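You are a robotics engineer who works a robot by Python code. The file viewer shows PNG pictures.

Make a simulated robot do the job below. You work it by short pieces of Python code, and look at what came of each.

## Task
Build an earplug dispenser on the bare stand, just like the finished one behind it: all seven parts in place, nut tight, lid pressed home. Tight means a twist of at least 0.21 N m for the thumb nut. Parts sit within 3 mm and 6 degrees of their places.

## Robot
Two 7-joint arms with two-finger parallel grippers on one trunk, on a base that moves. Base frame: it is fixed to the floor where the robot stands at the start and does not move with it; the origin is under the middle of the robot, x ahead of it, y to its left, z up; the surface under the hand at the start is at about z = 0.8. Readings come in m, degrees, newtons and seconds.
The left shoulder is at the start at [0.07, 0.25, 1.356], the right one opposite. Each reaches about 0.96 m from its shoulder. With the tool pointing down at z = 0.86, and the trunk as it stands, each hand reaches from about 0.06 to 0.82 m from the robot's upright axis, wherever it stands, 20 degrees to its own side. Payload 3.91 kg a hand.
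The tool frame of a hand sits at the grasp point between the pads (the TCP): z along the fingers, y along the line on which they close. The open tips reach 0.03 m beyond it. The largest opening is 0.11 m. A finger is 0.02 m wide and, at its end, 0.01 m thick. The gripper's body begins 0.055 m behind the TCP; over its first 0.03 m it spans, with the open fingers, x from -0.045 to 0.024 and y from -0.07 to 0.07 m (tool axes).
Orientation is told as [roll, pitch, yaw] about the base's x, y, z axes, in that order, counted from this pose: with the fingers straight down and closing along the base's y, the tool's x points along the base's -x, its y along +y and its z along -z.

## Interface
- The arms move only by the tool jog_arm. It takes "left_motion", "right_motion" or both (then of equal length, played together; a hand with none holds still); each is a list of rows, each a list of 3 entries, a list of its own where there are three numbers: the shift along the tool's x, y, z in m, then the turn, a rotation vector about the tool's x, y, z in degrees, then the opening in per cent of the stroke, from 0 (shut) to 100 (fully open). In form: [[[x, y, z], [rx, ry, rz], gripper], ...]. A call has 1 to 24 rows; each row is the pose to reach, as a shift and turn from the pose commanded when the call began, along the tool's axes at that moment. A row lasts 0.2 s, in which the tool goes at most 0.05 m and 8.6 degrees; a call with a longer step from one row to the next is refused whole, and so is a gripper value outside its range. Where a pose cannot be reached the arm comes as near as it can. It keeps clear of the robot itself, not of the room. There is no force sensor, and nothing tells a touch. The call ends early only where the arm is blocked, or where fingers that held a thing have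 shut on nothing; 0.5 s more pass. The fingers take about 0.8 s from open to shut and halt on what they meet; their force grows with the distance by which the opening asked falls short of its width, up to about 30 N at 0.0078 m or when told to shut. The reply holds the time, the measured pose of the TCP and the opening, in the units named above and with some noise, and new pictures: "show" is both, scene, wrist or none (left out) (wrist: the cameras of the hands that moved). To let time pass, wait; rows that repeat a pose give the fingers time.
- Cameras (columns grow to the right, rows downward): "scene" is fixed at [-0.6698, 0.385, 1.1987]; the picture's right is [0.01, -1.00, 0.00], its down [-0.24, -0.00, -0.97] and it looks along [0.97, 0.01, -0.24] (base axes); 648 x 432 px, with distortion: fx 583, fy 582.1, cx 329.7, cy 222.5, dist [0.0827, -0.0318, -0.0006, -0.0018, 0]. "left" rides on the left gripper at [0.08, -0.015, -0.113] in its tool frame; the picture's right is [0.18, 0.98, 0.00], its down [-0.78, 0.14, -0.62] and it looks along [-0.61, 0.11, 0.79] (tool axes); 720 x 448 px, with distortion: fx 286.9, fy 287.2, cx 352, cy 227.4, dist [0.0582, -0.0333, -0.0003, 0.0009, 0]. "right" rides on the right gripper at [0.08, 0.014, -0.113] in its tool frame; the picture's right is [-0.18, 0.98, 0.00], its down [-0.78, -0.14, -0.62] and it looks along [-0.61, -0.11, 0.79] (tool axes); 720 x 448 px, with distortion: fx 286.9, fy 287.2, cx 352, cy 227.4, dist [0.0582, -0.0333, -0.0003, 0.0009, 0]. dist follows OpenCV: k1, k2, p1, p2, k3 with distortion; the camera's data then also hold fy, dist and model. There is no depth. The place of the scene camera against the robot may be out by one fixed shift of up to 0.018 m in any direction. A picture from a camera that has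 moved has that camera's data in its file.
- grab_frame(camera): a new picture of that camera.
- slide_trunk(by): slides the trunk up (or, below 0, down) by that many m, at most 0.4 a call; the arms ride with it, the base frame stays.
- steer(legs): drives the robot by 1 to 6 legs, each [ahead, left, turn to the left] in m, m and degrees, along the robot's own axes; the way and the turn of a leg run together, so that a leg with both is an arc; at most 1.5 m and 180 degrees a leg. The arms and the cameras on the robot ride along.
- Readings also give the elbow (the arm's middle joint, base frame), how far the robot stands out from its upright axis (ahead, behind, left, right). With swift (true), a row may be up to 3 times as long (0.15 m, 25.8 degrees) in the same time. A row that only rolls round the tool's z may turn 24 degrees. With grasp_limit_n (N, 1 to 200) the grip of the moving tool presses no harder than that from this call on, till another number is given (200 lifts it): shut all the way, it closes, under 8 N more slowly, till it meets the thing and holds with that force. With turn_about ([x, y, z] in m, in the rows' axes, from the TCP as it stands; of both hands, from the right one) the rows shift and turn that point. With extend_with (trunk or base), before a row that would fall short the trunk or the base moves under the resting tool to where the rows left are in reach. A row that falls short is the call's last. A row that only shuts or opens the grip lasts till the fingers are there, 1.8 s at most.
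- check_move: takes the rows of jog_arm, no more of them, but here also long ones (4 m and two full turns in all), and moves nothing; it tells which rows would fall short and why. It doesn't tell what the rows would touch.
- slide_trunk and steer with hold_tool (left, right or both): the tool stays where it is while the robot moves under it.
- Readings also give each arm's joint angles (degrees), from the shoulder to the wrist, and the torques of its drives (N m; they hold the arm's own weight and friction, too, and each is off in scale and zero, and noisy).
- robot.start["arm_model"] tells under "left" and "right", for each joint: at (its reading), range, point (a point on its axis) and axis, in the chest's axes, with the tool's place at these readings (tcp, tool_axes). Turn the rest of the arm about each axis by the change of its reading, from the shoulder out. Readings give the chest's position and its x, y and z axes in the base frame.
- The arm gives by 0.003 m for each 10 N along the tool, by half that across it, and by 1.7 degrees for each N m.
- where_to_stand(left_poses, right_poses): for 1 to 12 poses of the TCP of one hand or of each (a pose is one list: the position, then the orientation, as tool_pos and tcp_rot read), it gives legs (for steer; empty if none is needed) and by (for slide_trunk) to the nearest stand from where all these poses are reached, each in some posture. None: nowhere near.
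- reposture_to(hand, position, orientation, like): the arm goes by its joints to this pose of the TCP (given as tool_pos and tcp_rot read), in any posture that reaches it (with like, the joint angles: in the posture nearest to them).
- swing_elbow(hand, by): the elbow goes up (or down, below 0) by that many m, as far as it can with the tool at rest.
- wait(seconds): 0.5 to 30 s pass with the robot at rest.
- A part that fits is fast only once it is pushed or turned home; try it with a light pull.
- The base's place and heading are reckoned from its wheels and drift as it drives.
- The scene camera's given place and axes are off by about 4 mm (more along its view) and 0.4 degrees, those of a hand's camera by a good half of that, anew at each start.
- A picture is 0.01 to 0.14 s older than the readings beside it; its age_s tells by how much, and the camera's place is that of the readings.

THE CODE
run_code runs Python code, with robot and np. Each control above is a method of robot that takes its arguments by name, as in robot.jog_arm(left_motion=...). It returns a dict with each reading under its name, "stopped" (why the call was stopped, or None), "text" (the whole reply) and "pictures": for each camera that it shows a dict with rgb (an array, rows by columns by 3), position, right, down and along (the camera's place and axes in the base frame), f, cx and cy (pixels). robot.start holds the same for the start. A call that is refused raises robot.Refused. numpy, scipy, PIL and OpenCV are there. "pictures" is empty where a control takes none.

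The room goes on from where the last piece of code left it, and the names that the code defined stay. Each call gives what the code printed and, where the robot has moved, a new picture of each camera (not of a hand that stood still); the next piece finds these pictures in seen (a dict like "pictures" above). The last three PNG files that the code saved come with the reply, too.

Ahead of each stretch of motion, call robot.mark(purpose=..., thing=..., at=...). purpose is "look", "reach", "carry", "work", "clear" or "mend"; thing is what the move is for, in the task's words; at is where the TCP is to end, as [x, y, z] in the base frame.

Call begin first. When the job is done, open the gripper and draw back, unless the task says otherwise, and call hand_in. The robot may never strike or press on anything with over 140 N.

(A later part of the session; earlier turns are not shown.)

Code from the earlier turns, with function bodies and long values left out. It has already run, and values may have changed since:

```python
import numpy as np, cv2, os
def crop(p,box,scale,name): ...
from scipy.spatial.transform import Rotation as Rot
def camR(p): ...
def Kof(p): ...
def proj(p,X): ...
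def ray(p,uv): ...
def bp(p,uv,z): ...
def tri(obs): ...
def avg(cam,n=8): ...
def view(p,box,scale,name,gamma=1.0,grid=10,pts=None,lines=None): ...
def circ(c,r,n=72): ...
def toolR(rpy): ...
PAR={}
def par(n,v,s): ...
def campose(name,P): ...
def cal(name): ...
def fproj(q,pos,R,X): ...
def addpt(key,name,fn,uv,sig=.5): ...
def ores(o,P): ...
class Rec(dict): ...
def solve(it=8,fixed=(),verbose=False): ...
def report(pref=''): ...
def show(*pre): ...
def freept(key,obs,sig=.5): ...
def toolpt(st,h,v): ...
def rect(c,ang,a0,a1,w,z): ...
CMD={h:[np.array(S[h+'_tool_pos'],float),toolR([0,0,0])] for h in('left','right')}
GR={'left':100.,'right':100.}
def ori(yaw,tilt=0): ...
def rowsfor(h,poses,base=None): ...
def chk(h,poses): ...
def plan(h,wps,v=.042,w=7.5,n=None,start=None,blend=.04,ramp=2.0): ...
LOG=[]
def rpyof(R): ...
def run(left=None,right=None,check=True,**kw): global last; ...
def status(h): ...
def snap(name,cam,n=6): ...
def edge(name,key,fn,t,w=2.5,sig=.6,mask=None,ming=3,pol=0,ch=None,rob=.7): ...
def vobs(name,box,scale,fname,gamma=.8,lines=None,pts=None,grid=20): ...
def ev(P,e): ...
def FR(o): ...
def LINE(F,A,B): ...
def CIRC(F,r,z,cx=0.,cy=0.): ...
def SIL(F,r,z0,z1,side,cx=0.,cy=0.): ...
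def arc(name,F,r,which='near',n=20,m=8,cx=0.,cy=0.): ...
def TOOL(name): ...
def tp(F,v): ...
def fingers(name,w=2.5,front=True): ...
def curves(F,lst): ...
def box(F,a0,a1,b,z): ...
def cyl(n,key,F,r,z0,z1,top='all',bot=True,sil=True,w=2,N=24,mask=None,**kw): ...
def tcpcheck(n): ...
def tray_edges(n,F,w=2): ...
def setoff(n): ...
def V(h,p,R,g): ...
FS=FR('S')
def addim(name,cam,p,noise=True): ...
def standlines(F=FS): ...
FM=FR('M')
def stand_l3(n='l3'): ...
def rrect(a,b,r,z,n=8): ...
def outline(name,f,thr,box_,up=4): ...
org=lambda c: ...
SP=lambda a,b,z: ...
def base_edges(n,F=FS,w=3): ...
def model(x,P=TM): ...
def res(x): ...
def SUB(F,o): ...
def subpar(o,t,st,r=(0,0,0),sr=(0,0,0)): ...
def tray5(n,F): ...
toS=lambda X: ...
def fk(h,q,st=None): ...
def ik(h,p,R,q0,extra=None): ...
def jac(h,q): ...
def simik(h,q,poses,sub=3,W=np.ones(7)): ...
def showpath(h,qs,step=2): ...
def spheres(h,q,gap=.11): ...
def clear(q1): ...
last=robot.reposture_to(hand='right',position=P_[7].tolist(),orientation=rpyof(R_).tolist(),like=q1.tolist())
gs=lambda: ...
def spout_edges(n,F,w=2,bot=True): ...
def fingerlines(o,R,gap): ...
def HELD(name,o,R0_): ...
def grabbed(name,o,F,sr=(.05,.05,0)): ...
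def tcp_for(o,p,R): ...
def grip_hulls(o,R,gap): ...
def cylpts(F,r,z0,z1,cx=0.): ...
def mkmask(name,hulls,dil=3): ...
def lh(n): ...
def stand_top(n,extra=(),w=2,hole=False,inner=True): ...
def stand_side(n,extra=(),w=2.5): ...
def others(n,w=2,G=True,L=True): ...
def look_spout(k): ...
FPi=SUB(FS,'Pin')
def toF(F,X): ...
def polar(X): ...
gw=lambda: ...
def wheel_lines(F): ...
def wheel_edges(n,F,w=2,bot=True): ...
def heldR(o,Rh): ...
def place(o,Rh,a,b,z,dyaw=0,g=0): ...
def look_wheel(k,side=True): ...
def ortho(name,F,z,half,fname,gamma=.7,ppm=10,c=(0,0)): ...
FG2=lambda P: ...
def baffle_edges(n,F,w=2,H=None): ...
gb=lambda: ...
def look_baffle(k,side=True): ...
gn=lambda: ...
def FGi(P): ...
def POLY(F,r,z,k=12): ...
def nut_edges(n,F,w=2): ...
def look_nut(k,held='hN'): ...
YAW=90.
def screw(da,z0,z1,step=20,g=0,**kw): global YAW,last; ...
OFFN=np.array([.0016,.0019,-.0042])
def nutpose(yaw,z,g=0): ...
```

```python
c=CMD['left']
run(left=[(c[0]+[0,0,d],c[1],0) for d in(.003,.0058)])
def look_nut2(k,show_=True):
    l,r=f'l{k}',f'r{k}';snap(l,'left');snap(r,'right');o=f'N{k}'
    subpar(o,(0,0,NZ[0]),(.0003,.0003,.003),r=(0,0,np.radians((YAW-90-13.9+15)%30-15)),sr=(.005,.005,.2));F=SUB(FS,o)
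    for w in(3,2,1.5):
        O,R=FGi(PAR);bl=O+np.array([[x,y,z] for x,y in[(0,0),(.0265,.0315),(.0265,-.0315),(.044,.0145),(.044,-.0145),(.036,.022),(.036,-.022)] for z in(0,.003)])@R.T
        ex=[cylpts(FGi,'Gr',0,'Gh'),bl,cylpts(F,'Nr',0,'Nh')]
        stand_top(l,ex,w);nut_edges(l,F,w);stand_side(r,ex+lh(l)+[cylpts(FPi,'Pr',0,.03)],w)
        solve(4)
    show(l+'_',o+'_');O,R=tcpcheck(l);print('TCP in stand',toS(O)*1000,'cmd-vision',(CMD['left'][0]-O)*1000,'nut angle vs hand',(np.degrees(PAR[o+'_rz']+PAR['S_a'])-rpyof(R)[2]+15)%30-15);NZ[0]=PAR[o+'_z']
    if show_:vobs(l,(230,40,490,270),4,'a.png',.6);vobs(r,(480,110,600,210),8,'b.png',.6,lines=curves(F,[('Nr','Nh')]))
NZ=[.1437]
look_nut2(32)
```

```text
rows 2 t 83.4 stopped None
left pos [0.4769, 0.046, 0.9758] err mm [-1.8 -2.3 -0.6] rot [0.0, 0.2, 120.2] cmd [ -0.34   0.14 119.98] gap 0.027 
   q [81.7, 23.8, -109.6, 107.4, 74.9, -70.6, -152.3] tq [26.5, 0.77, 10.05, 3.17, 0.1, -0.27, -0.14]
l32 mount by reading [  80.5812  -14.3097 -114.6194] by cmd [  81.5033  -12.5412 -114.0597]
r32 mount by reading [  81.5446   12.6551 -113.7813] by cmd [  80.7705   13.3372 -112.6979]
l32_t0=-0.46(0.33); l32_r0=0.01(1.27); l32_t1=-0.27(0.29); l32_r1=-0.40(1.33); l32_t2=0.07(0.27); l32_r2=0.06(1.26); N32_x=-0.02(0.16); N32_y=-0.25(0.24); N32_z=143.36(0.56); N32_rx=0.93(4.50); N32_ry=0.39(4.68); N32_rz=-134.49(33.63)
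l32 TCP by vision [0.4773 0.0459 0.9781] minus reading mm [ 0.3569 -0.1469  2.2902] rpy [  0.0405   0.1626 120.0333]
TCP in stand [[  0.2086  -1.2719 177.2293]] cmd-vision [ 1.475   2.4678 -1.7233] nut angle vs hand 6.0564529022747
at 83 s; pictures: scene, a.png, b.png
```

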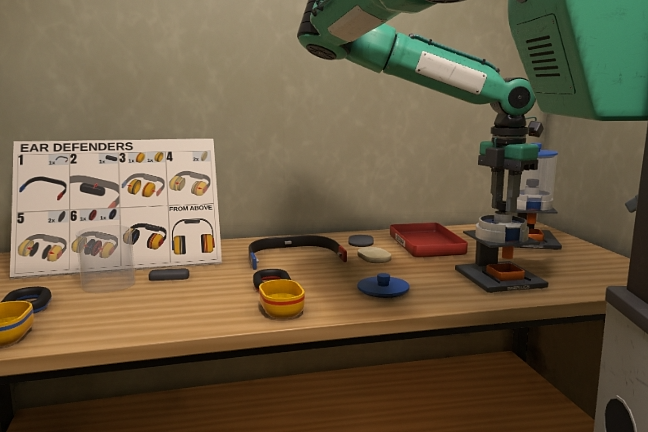

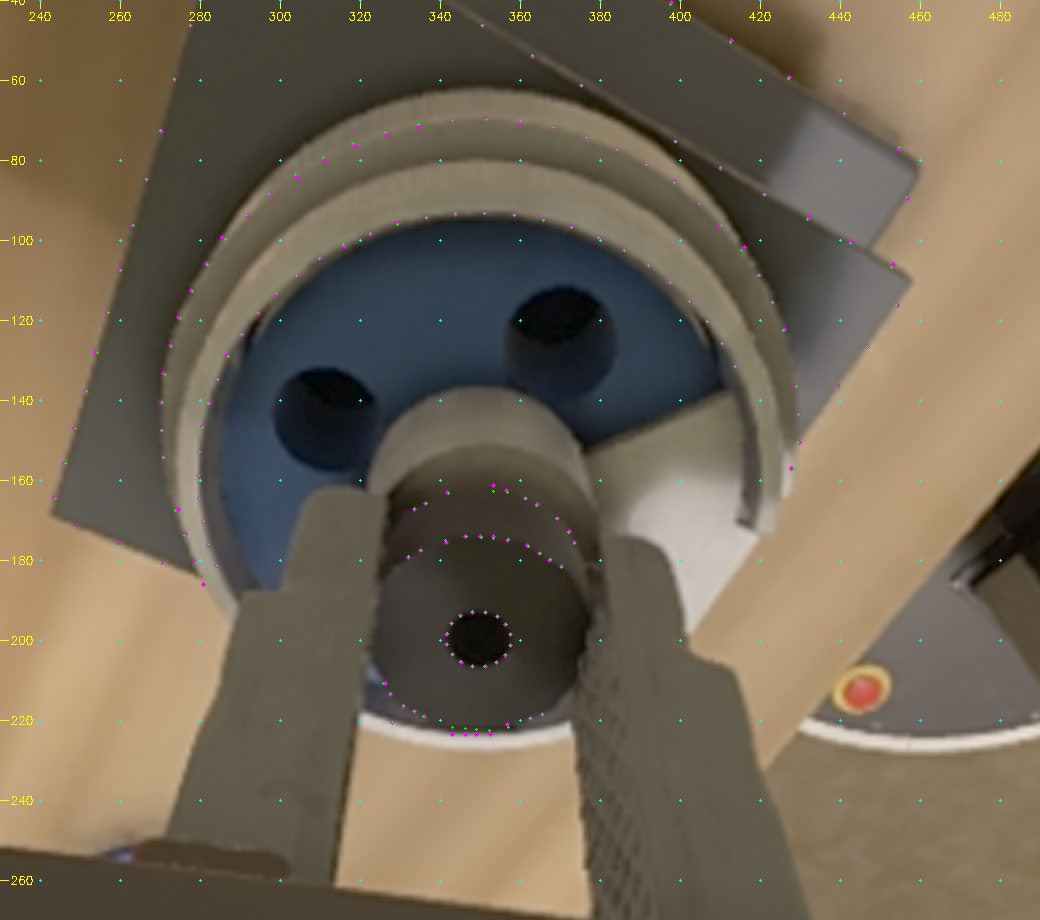

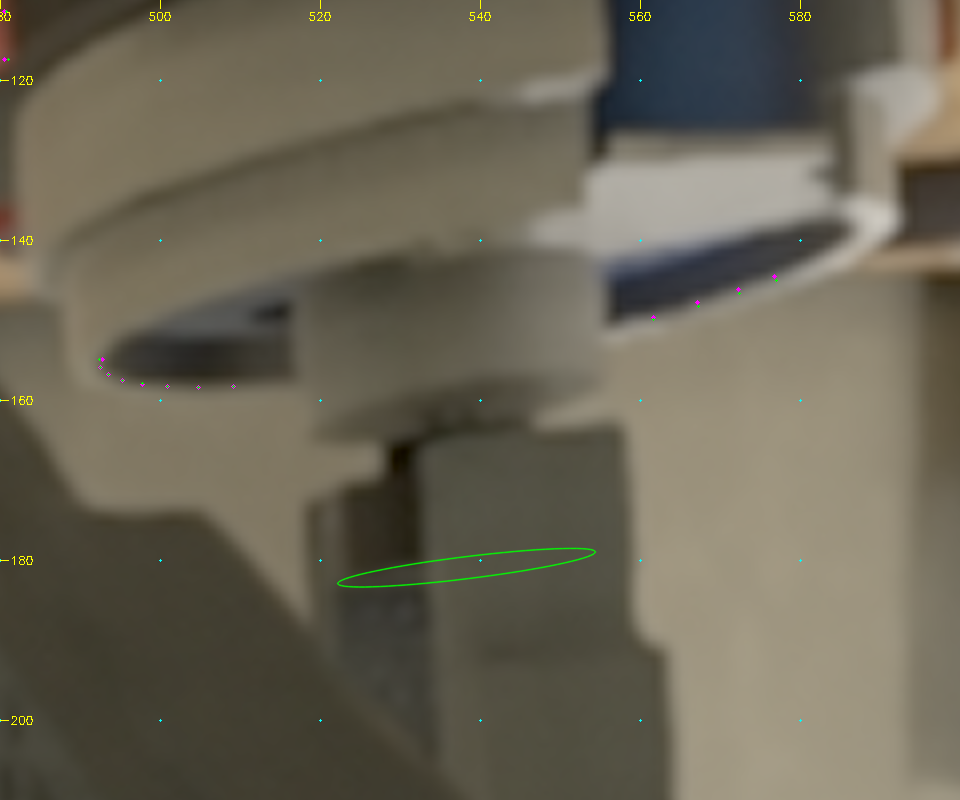

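```python
print([l for l in last['text'].split('\n') if 'allow' in l])
def regrip(back,z,op=36):
    global YAW,last
    p0,Rc=CMD['left'];sh=lambda y:(Rc.T@(nutpose(y,z)[0]-p0)).tolist()
    rows=[[sh(YAW),[0,0,0],0],[sh(YAW),[0,0,0],op]];n=int(np.ceil(back/23.8))
    for i in range(1,n+1):rows.append([sh(YAW+back*i/n),[0,0,-back*i/n],op])
    rows.append([rows[-1][0],rows[-1][1],0])
    t=robot.check_move(left_motion=rows)['text'];assert 'every row' in t,t
    last=robot.jog_arm(left_motion=rows);YAW+=back;CMD['left']=[nutpose(YAW,z)[0],Rc@Rot.from_rotvec([0,0,-back],degrees=True).as_matrix()];GR['left']=0
    print('t',last['t'],'stopped',last['stopped'],'yaw',YAW,last['left_elbow']);status('left')
def nutpose(yaw,z,g=0):
    R=ori(yaw);return SP(0,0,z)-R@np.array([-.0005,-.0001,.0337])+OFFN,R,g
regrip(306,.1435)
assert last['stopped'] is None and .026<last['left_finger_gap']<.031
screw(312,.143,.1415,step=22.5)
look_nut2(33)
```

```text
["left joints allow a turn about the tool's z of: [20.0, -350.0]"]
t 87.8 stopped None yaw 66.0 [0.3576, 0.3941, 1.1162]
left pos [0.4776, 0.0483, 0.9757] err mm [-0.5 -0.2  1.8] rot [0.0, -0.3, 66.2] cmd [-0.31 -0.19 65.99] gap 0.028 
   q [49.5, 24.0, -71.7, 107.1, 54.3, -99.5, 140.3] tq [20.65, 1.34, 7.75, 6.29, 0.2, 0.11, -0.11]
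t 91.2 stopped None yaw -246.0 [0.4425, 0.3927, 1.2957]
left pos [0.4756, 0.0476, 0.9745] err mm [-2.9 -0.8  2.6] rot [0.0, 0.0, 114.0] cmd [ -0.35   0.11 113.98] gap 0.028 
   q [81.9, 23.5, -110.2, 107.1, 75.0, -70.2, -158.4] tq [24.67, 0.66, 9.31, 2.55, -0.11, 0.57, -0.16]
l33 mount by reading [  80.3842  -14.345  -114.    ] by cmd [  80.1992  -12.1258 -116.4194]
r33 mount by reading [  81.4508   13.1334 -113.9028] by cmd [  80.6489   14.3045 -112.9971]
l33_t0=-0.34(0.31); l33_r0=-0.06(1.25); l33_t1=-0.85(0.28); l33_r1=-0.62(1.33); l33_t2=-0.52(0.25); l33_r2=-0.65(1.25); N33_x=-0.03(0.15); N33_y=-0.22(0.23); N33_z=142.25(0.54); N33_rx=-0.66(4.40); N33_ry=0.10(4.65); N33_rz=184.30(30.14)
l33 TCP by vision [0.4765 0.0468 0.9762] minus reading mm [ 0.9427 -0.8172  1.6732] rpy [ -0.0933   0.012  113.8446]
TCP in stand [[ -0.1762  -0.2189 175.3142]] cmd-vision [ 1.9204  1.6583 -4.3122] nut angle vs hand 0.5082976844440736
at 91 s; pictures: scene, left, a.png, b.png
```

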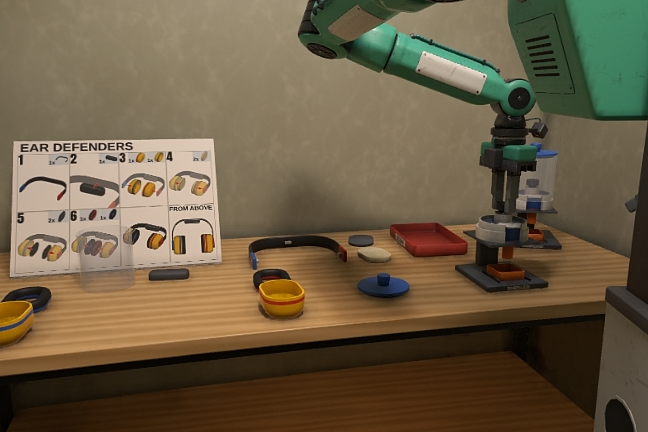

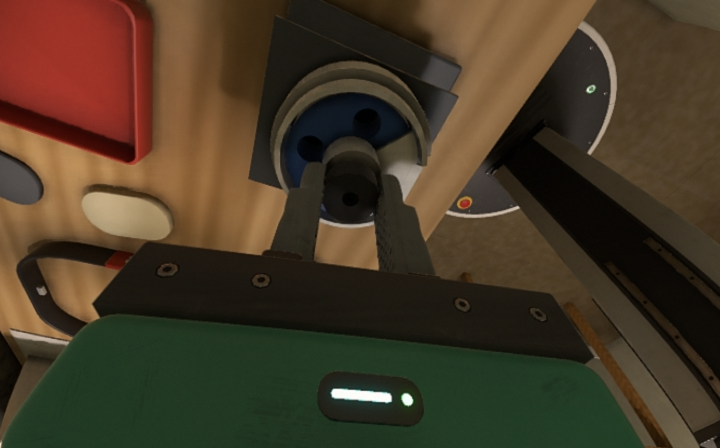

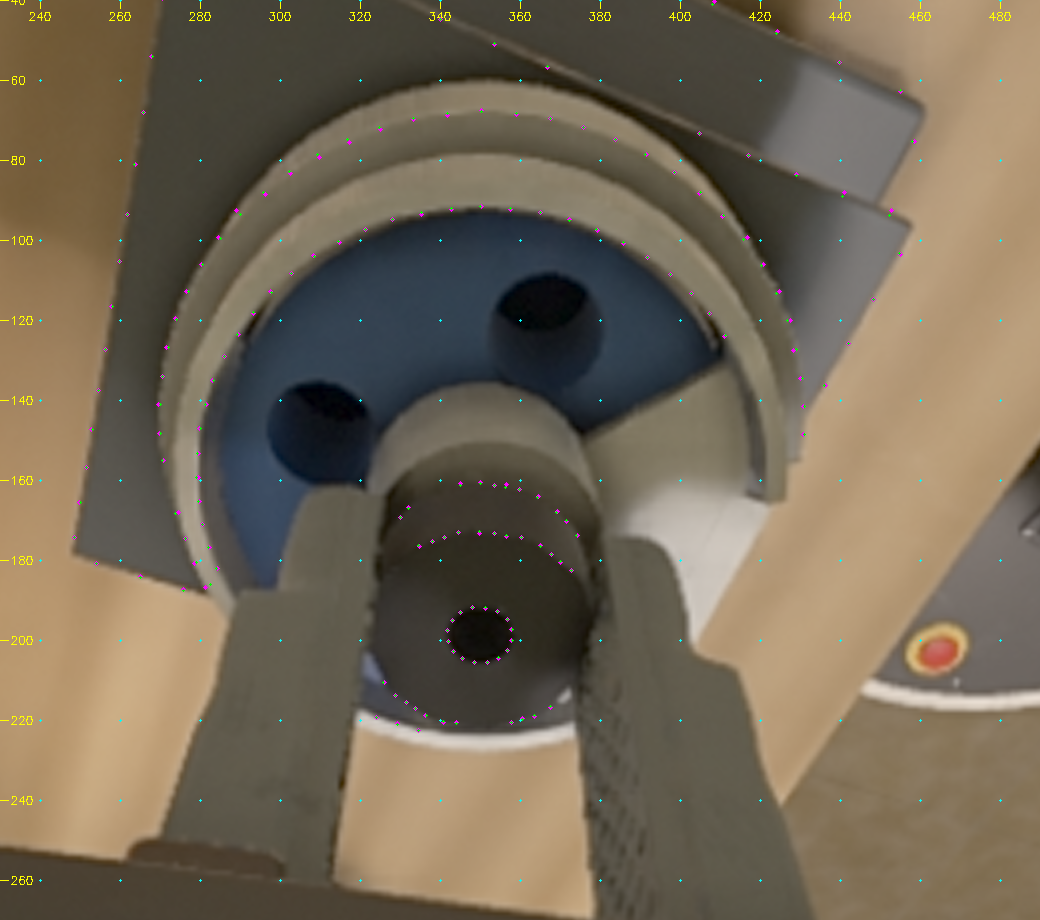

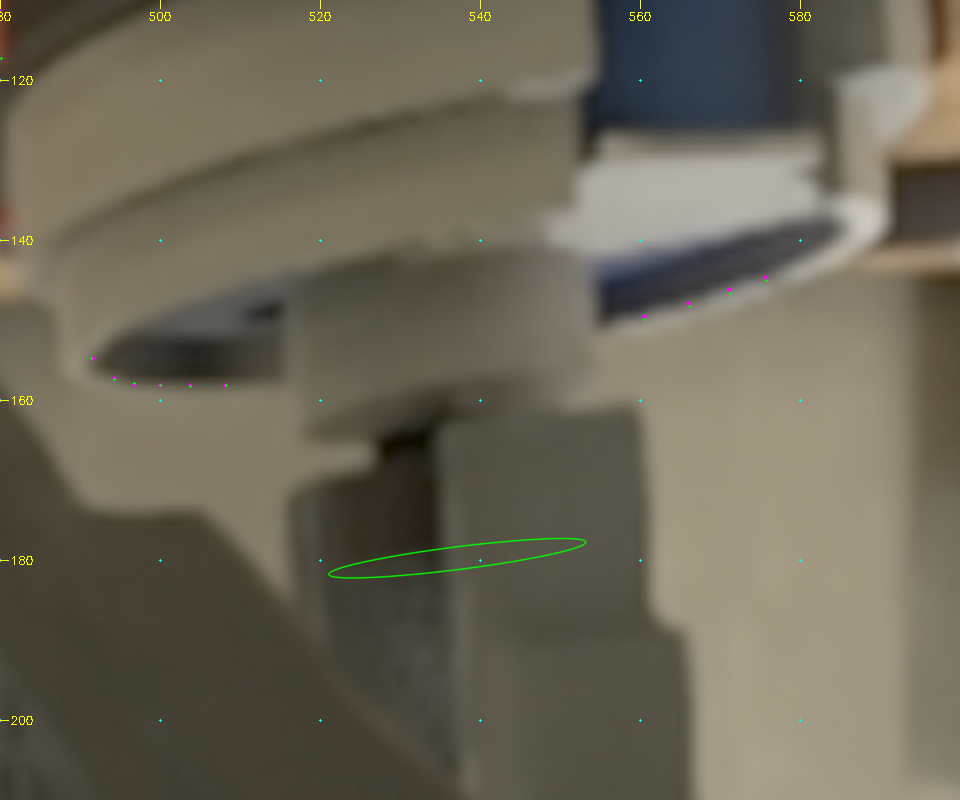

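```python
regrip(330,.1428)
assert last['stopped'] is None and .026<last['left_finger_gap']<.031
screw(332,.1424,.1412,step=22.5)
look_nut2(34)
```

```text
t 95.7 stopped None yaw 84.0 [0.3507, 0.3951, 1.1052]
left pos [0.4766, 0.0485, 0.976] err mm [-1.5  0.   2.8] rot [-0.3, -0.2, 83.9] cmd [-0.36 -0.09 83.99] gap 0.0277 
   q [47.5, 23.5, -69.3, 107.3, 52.7, -101.0, 156.7] tq [18.85, 0.81, 6.62, 5.94, 0.18, -0.07, -0.1]
t 99.2 stopped None yaw -248.0 [0.4426, 0.3902, 1.3038]
left pos [0.4774, 0.0472, 0.9748] err mm [-1.  -1.2  3.2] rot [-0.1, 0.1, 111.8] cmd [ -0.36   0.09 111.98] gap 0.0276 
   q [82.9, 23.3, -111.2, 107.1, 75.7, -69.2, -160.5] tq [23.0, 1.46, 6.86, 1.54, -0.52, 0.05, -0.2]
l34 mount by reading [  79.5473  -14.6675 -114.5359] by cmd [  80.3731  -13.5944 -117.7286]
r34 mount by reading [  81.4163   13.2216 -113.8706] by cmd [  80.7965   14.1365 -112.9986]
l34_t0=0.52(0.31); l34_r0=-0.42(1.23); l34_t1=-0.52(0.28); l34_r1=0.12(1.33); l34_t2=0.02(0.24); l34_r2=-0.38(1.26); N34_x=0.03(0.14); N34_y=-0.12(0.23); N34_z=141.19(0.53); N34_rx=0.50(4.36); N34_ry=0.58(4.66); N34_rz=188.11(29.10)
l34 TCP by vision [0.4766 0.0471 0.9769] minus reading mm [-0.7731 -0.1382  2.0838] rpy [  0.0868   0.0933 111.6926]
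TCP in stand [[ -0.0283  -0.0259 176.0238]] cmd-vision [ 1.7294  1.3746 -5.3248] nut angle vs hand 2.878733559516178
at 99 s; pictures: scene, a.png, b.png
```

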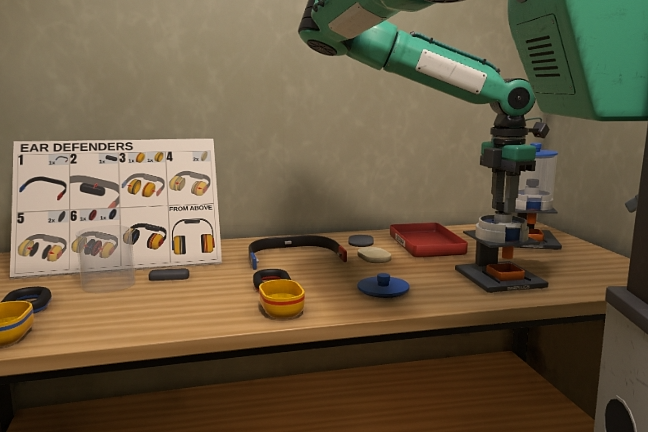

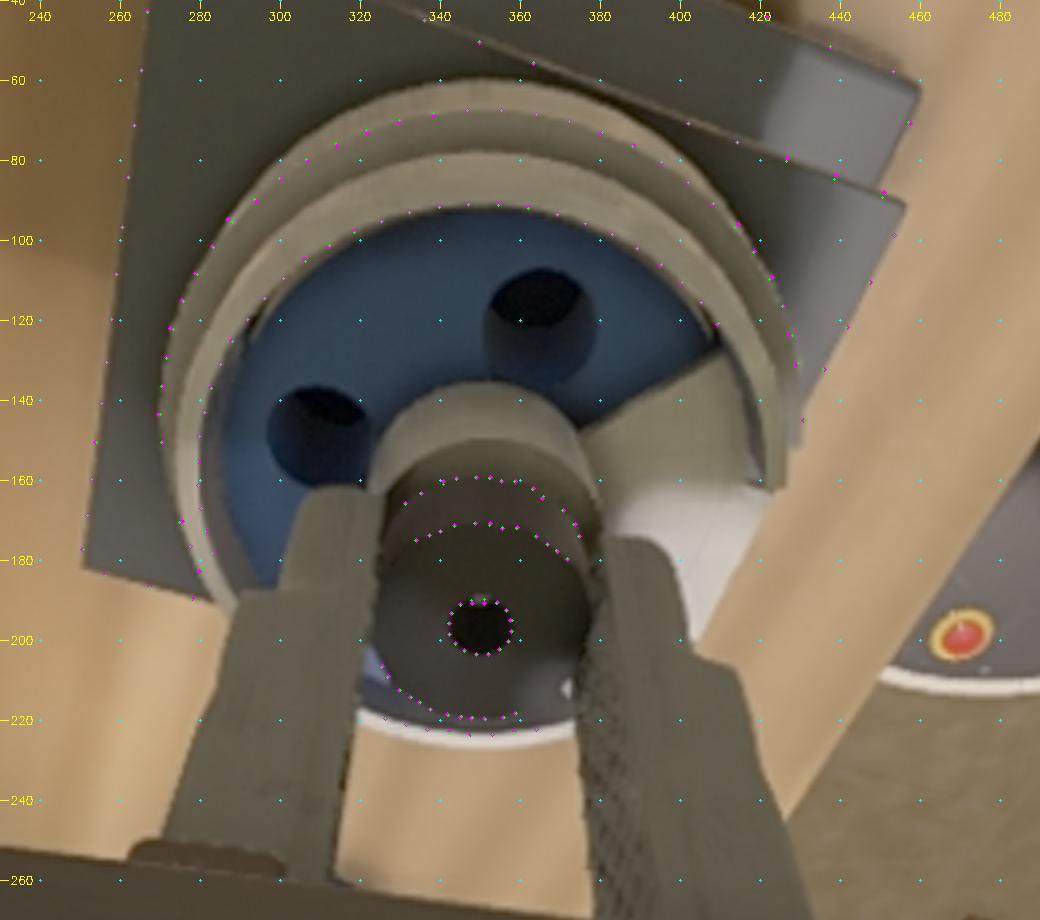

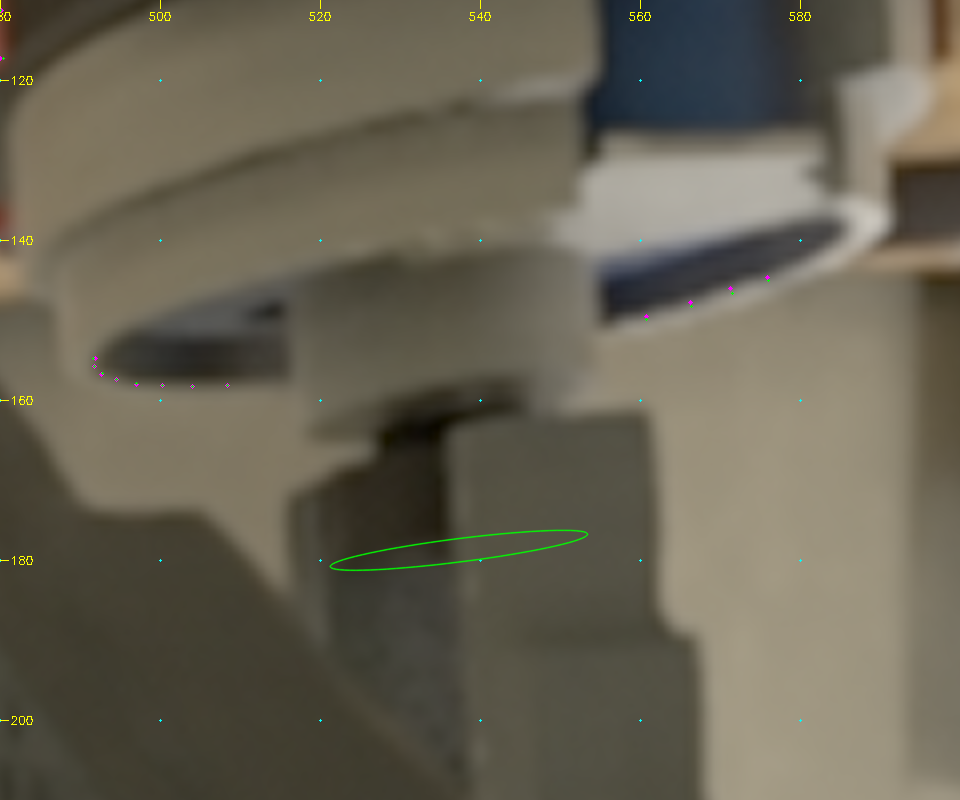

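```python
regrip(332,.1412)
assert last['stopped'] is None and .026<last['left_finger_gap']<.031
screw(250,.1408,.1400,step=22.8,grasp_limit_n=16)
if last['left_joint torques'][6]>-.32: screw(82,.1400,.1397,step=21)
look_nut2(35)
```

```text
t 103.4 stopped None yaw 84.0 [0.3521, 0.3884, 1.1062]
left pos [0.4776, 0.0476, 0.974] err mm [-0.5 -0.9  2.4] rot [0.0, -0.2, 84.3] cmd [-0.36 -0.09 83.99] gap 0.029 
   q [47.5, 23.3, -69.6, 106.9, 52.7, -100.8, 157.0] tq [20.3, 1.09, 7.21, 6.72, 0.11, 0.11, -0.12]
t 106.1 stopped None yaw -166.0 [0.4265, 0.4001, 1.265]
left pos [0.4771, 0.0472, 0.9728] err mm [-1.7 -1.8  2.4] rot [0.1, 0.1, -166.2] cmd [   0.04    0.37 -166.01] gap 0.0289 
   q [76.6, 25.0, -104.2, 106.9, 71.7, -74.9, -80.3] tq [24.32, 1.42, 8.83, 3.07, -0.29, 0.13, -0.2]
t 107.3 stopped None yaw -248.0 [0.4427, 0.3914, 1.2972]
left pos [0.4774, 0.0464, 0.9716] err mm [-0.9 -2.1  1.5] rot [0.0, 0.1, 111.8] cmd [ -0.36   0.09 111.98] gap 0.0289 
   q [82.5, 23.1, -111.3, 106.9, 75.4, -69.2, -160.4] tq [24.32, 2.28, 7.81, 3.02, 0.07, -0.36, -0.16]
l35 mount by reading [  81.0883  -14.282  -114.3586] by cmd [  82.7097  -13.0839 -115.827 ]
r35 mount by reading [  81.4508   13.1334 -113.9028] by cmd [  80.8482   13.7029 -112.6835]
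l35_t0=0.13(0.30); l35_r0=-0.69(1.19); l35_t1=0.14(0.27); l35_r1=0.45(1.32); l35_t2=0.50(0.23); l35_r2=-0.51(1.23); N35_x=-0.05(0.14); N35_y=-0.15(0.23); N35_z=140.04(0.51); N35_rx=0.36(4.32); N35_ry=0.62(4.62); N35_rz=130.42(30.32)
l35 TCP by vision [0.4769 0.0461 0.9738] minus reading mm [-0.4592 -0.2864  2.1696] rpy [  0.0283  -0.1012 111.646 ]
TCP in stand [[  0.02    -1.0095 172.9073]] cmd-vision [ 1.402   2.379  -3.7096] nut angle vs hand -0.3840722640630787
at 107 s; pictures: scene, left, a.png, b.png
```

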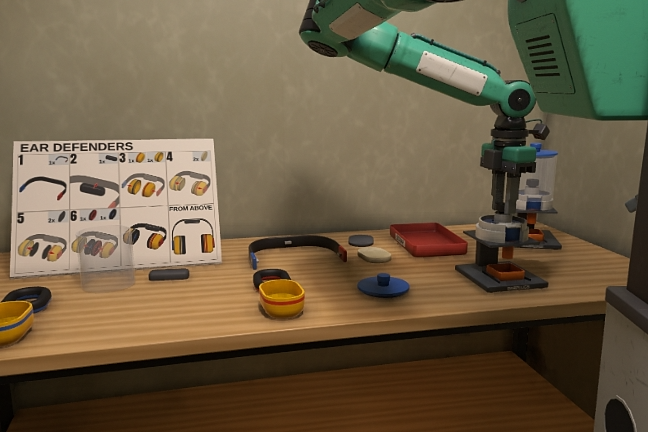

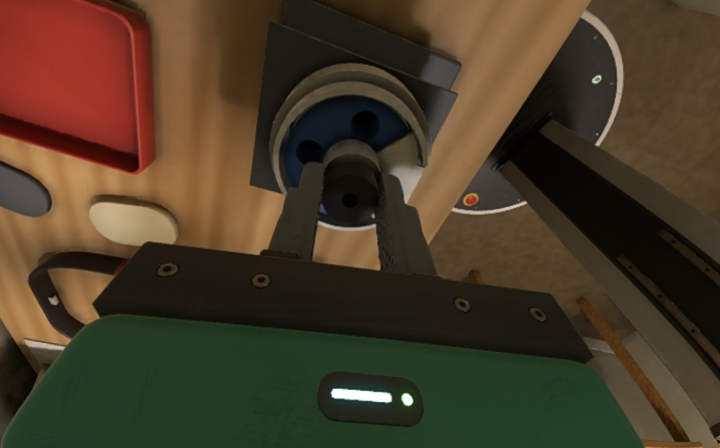

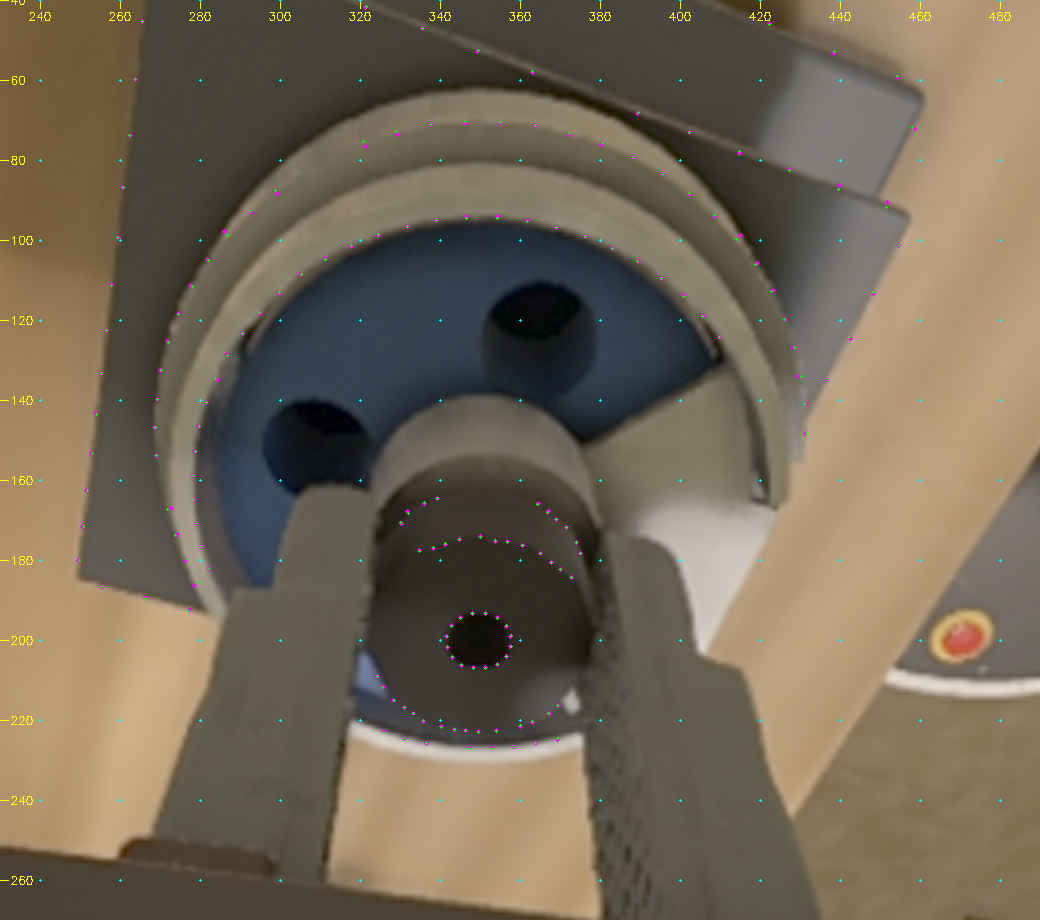

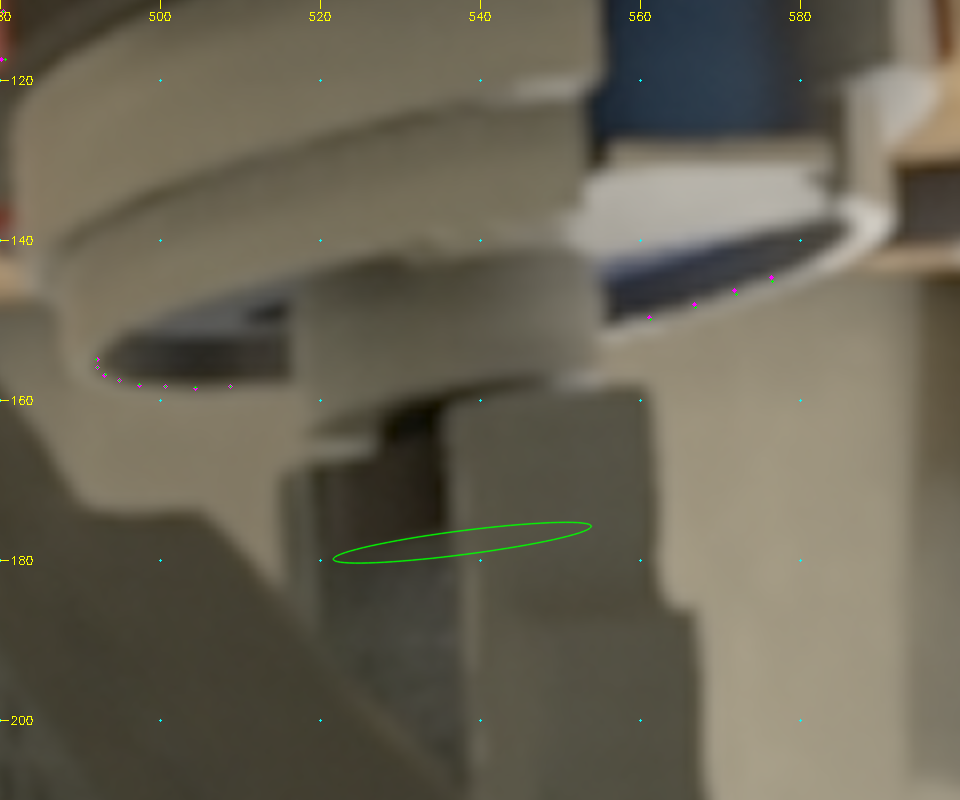

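```python
regrip(300,.1408)
assert last['stopped'] is None and .026<last['left_finger_gap']<.031
for i in range(5):
    screw(50,.1405,.1403,step=17)
    if last['left_joint torques'][6]<-.30 or last['stopped']:break
look_nut2(36)
```

```text
t 111.9 stopped None yaw 52.0 [0.371, 0.4025, 1.1367]
left pos [0.4771, 0.0472, 0.9724] err mm [-0.8 -1.5  1.2] rot [-0.2, -0.5, 52.0] cmd [-0.26 -0.26 51.99] gap 0.0282 
   q [52.9, 24.9, -76.2, 107.0, 56.7, -96.2, 128.1] tq [21.39, 0.86, 7.75, 5.99, 0.0, 0.02, -0.26]
t 113.2 stopped None yaw 2.0 [0.3891, 0.4062, 1.167]
left pos [0.4769, 0.0476, 0.9722] err mm [-0.9 -1.5  1.5] rot [-0.1, -0.3, 1.7] cmd [ 0.03 -0.37  1.98] gap 0.0281 
   q [59.2, 26.1, -83.7, 107.2, 61.1, -90.5, 81.1] tq [20.59, 1.43, 6.66, 5.14, 0.41, 0.18, -0.2]
t 114.1 stopped None yaw -48.0 [0.4058, 0.4109, 1.2018]
left pos [0.4773, 0.0466, 0.9734] err mm [-0.7 -2.8  2.7] rot [0.0, -0.1, -48.2] cmd [  0.3   -0.21 -48.02] gap 0.0281 
   q [65.1, 26.4, -90.5, 107.1, 65.1, -85.6, 33.6] tq [23.21, 2.37, 8.46, 3.58, -0.21, -0.65, -0.11]
t 115.9 stopped None yaw -98.0 [0.4163, 0.4104, 1.2273]
left pos [0.4756, 0.0478, 0.9727] err mm [-2.8 -1.7  2. ] rot [0.1, -0.1, -97.9] cmd [  0.35   0.1  -98.01] gap 0.0273 
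   q [70.3, 26.2, -96.6, 107.2, 68.1, -80.9, -14.1] tq [25.95, 1.48, 10.6, 5.44, 0.17, -0.26, -0.13]
t 117.1 stopped None yaw -148.0 [0.4261, 0.4026, 1.2569]
left pos [0.4767, 0.0473, 0.9742] err mm [-2.1 -1.9  3.5] rot [-0.1, 0.2, -147.8] cmd [   0.15    0.33 -148.01] gap 0.0289 
   q [75.0, 25.3, -102.1, 107.0, 70.9, -76.9, -62.4] tq [23.89, 0.66, 9.15, 3.5, -0.37, 0.18, -0.21]
t 118.3 stopped None yaw -198.0 [0.4324, 0.3963, 1.2811]
left pos [0.4773, 0.0477, 0.9748] err mm [-1.4 -1.   4.1] rot [-0.3, 0.2, 162.1] cmd [ -0.16   0.33 161.98] gap 0.0285 
   q [79.1, 24.3, -106.9, 107.1, 73.1, -73.0, -111.0] tq [23.76, 1.22, 9.12, 3.51, -0.04, 0.31, -0.25]
l36 mount by reading [  79.9153  -12.4066 -113.4583] by cmd [  79.1439  -10.8666 -117.4508]
r36 mount by reading [  81.4508   13.1334 -113.9028] by cmd [  80.8049   13.9638 -112.8251]
l36_t0=-1.19(0.33); l36_r0=0.46(1.38); l36_t1=-0.91(0.30); l36_r1=-1.15(1.40); l36_t2=-0.44(0.24); l36_r2=-1.26(1.39); N36_x=0.07(0.22); N36_y=-0.14(0.14); N36_z=139.39(0.51); N36_rx=-0.59(4.52); N36_ry=-2.31(4.36); N36_rz=-70.29(28.59)
l36 TCP by vision [0.4776 0.0464 0.9759] minus reading mm [ 0.269  -1.2975  1.0604] rpy [ -0.1186   0.2296 162.0035]
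TCP in stand [[  0.7825  -0.7486 175.0202]] cmd-vision [ 1.1564  2.3372 -5.1981] nut angle vs hand -2.247151966357819
at 118 s; pictures: scene, left, a.png, b.png
```

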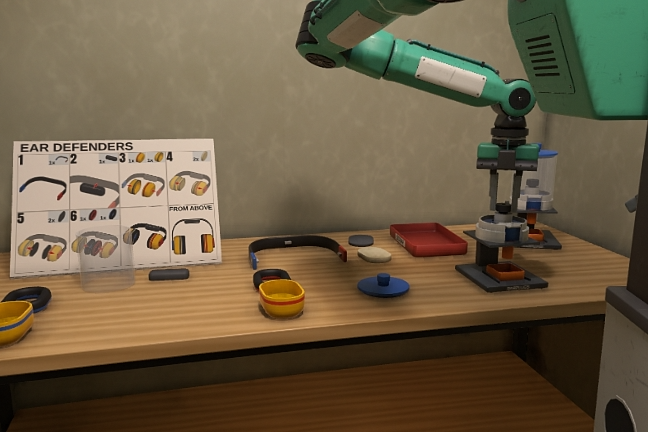

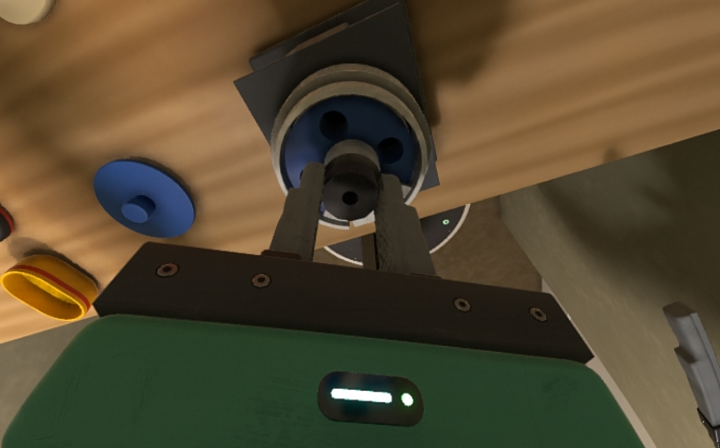

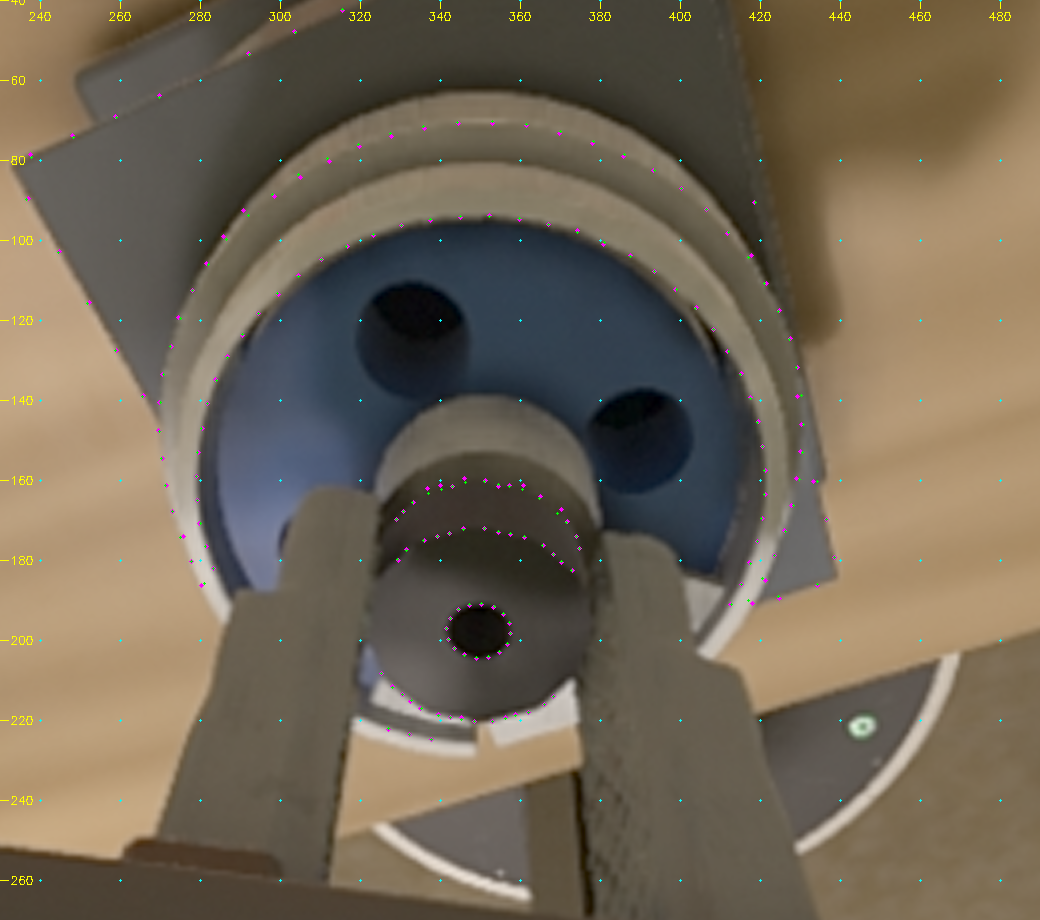

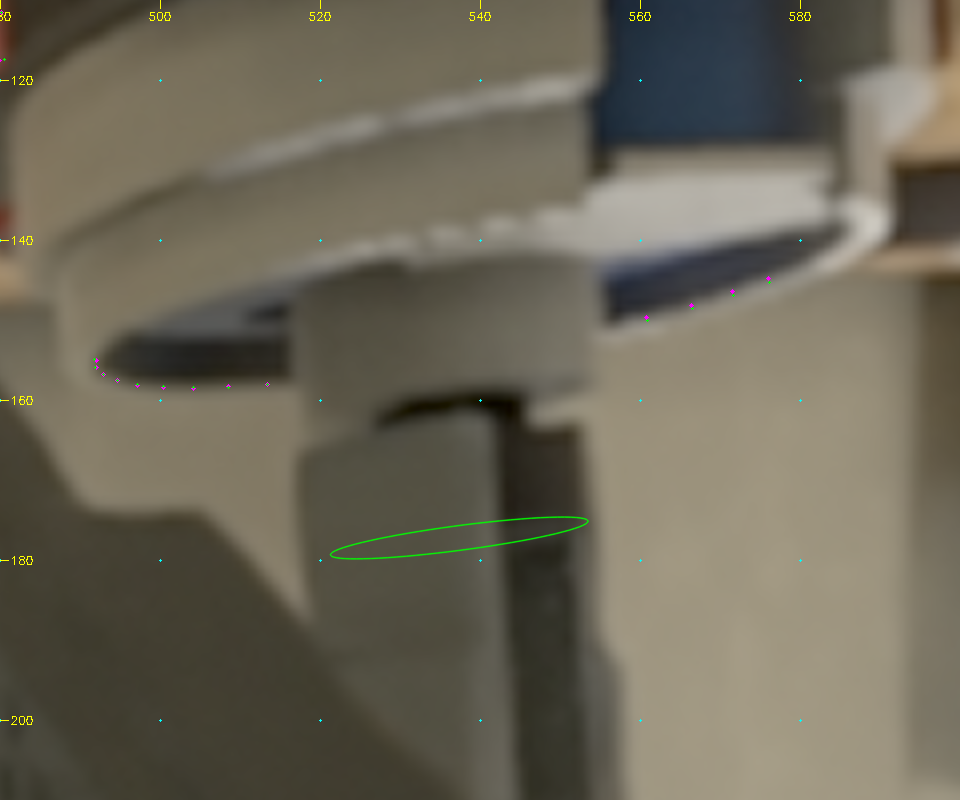

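```python
screw(15,.1408,.1408,step=5,grasp_limit_n=200)
look_nut2(37)
ortho('l36',FS,.1576,.025,'a.png',.45,20);ortho('l37',FS,.1576,.025,'b.png',.45,20)
```

```text
t 119.3 stopped None yaw -213.0 [0.4362, 0.3955, 1.2881]
left pos [0.4778, 0.0477, 0.9735] err mm [-0.8 -0.8  2.4] rot [-0.1, 0.2, 147.8] cmd [ -0.24   0.28 146.98] gap 0.0272 
   q [80.5, 23.9, -108.7, 106.9, 74.1, -71.4, -125.0] tq [25.51, 0.39, 8.94, 3.96, -0.17, -0.08, -0.75]
l37 mount by reading [  81.2277  -13.1646 -115.5944] by cmd [  80.9705  -13.5092 -117.8098]
r37 mount by reading [  81.4508   13.1334 -113.9028] by cmd [  80.9261   13.7112 -112.6213]
l37_t0=-0.15(0.31); l37_r0=-0.13(1.34); l37_t1=-0.83(0.29); l37_r1=0.35(1.35); l37_t2=0.61(0.23); l37_r2=-1.30(1.39); N37_x=0.10(0.21); N37_y=-0.14(0.17); N37_z=139.48(0.52); N37_rx=-0.93(4.47); N37_ry=-1.25(4.61); N37_rz=339.93(33.51)
l37 TCP by vision [0.4782 0.0458 0.976 ] minus reading mm [ 0.3896 -1.8672  2.4946] rpy [ -0.0303   0.1485 147.7367]
TCP in stand [[  1.269   -1.445  175.1573]] cmd-vision [ 0.406   2.6542 -4.8545] nut angle vs hand 5.515556017778238
at 119 s; pictures: scene, left, a.png, b.png
```

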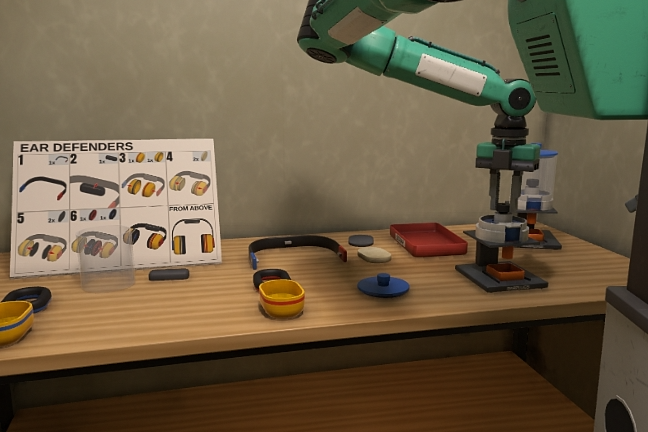

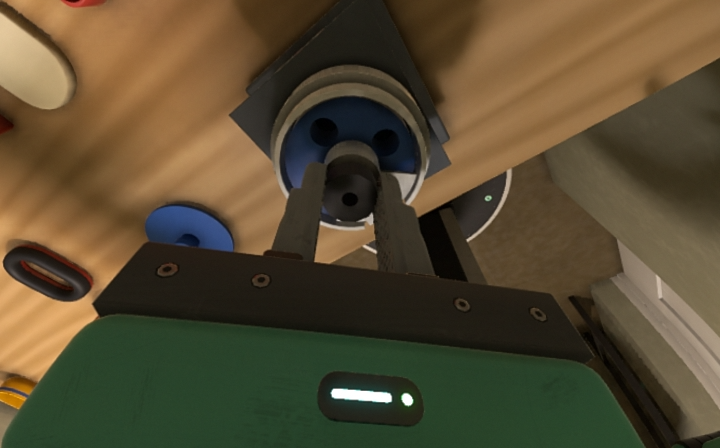

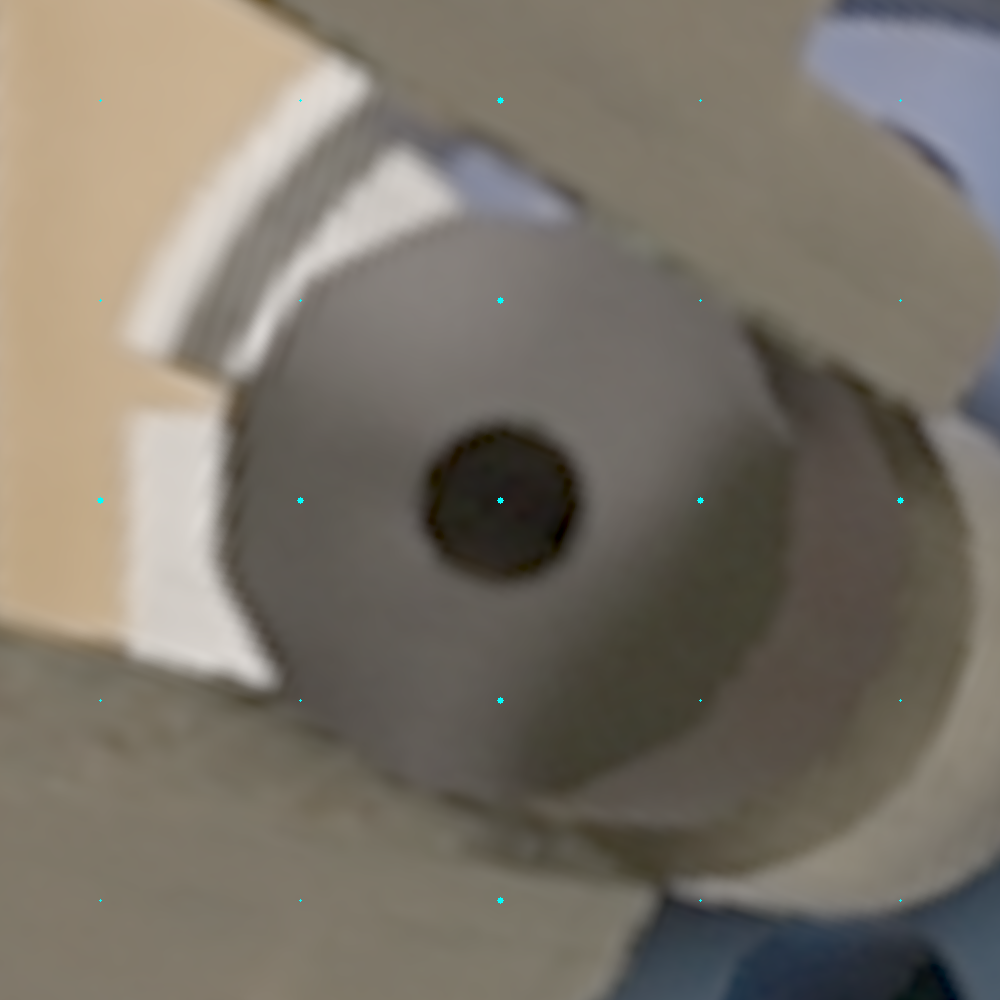

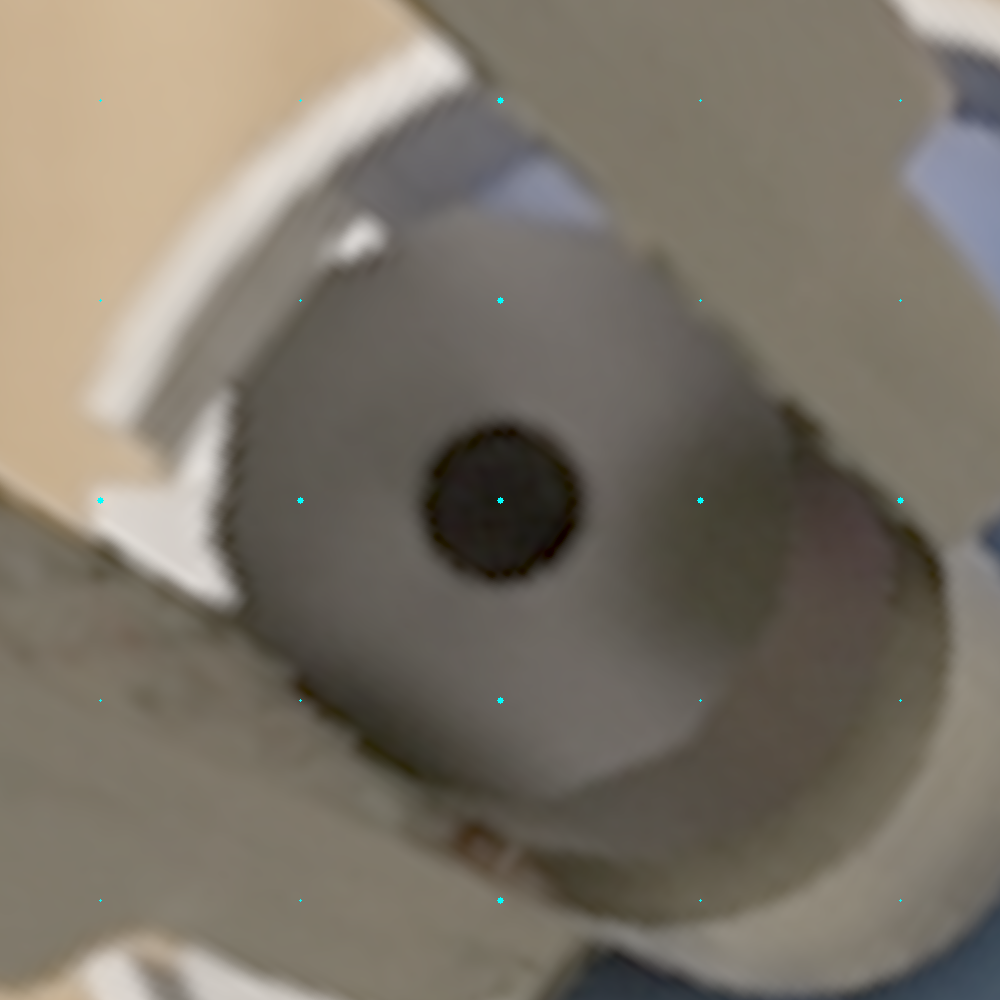

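```python
for k,v,s_ in [('J_x',.4415,.01),('J_y',.837,.01),('Jr',.0495,.002),('Jri',.047,.002),('Jh',.107,.008)]:par(k,v,s_)
FJ=FR('J')
L=curves(FJ,[('Jr',0),('Jr','Jh')])
def dots(L,k=4):return np.concatenate([l[::k] for l in L])
view(cal('l0'),(515,80,705,220),7,'a.png',1.3,20,pts=dots(L));view(cal('s0'),(65,215,150,300),11,'b.png',1.3,10,pts=dots(L))
for z in(.215,.22,.225):print(z,proj(cal('r1'),tp(FM,[0,0,z])(PAR)),proj(cal('s0'),tp(FM,[0,0,z])(PAR)))
```

```text
0.215 [[330.2692 237.9022]] [[534.3397 156.3637]]
0.22 [[330.4354 240.5702]] [[534.5165 154.32  ]]
0.225 [[330.6015 243.2389]] [[534.694  152.2726]]
at 119 s; pictures: a.png, b.png
```

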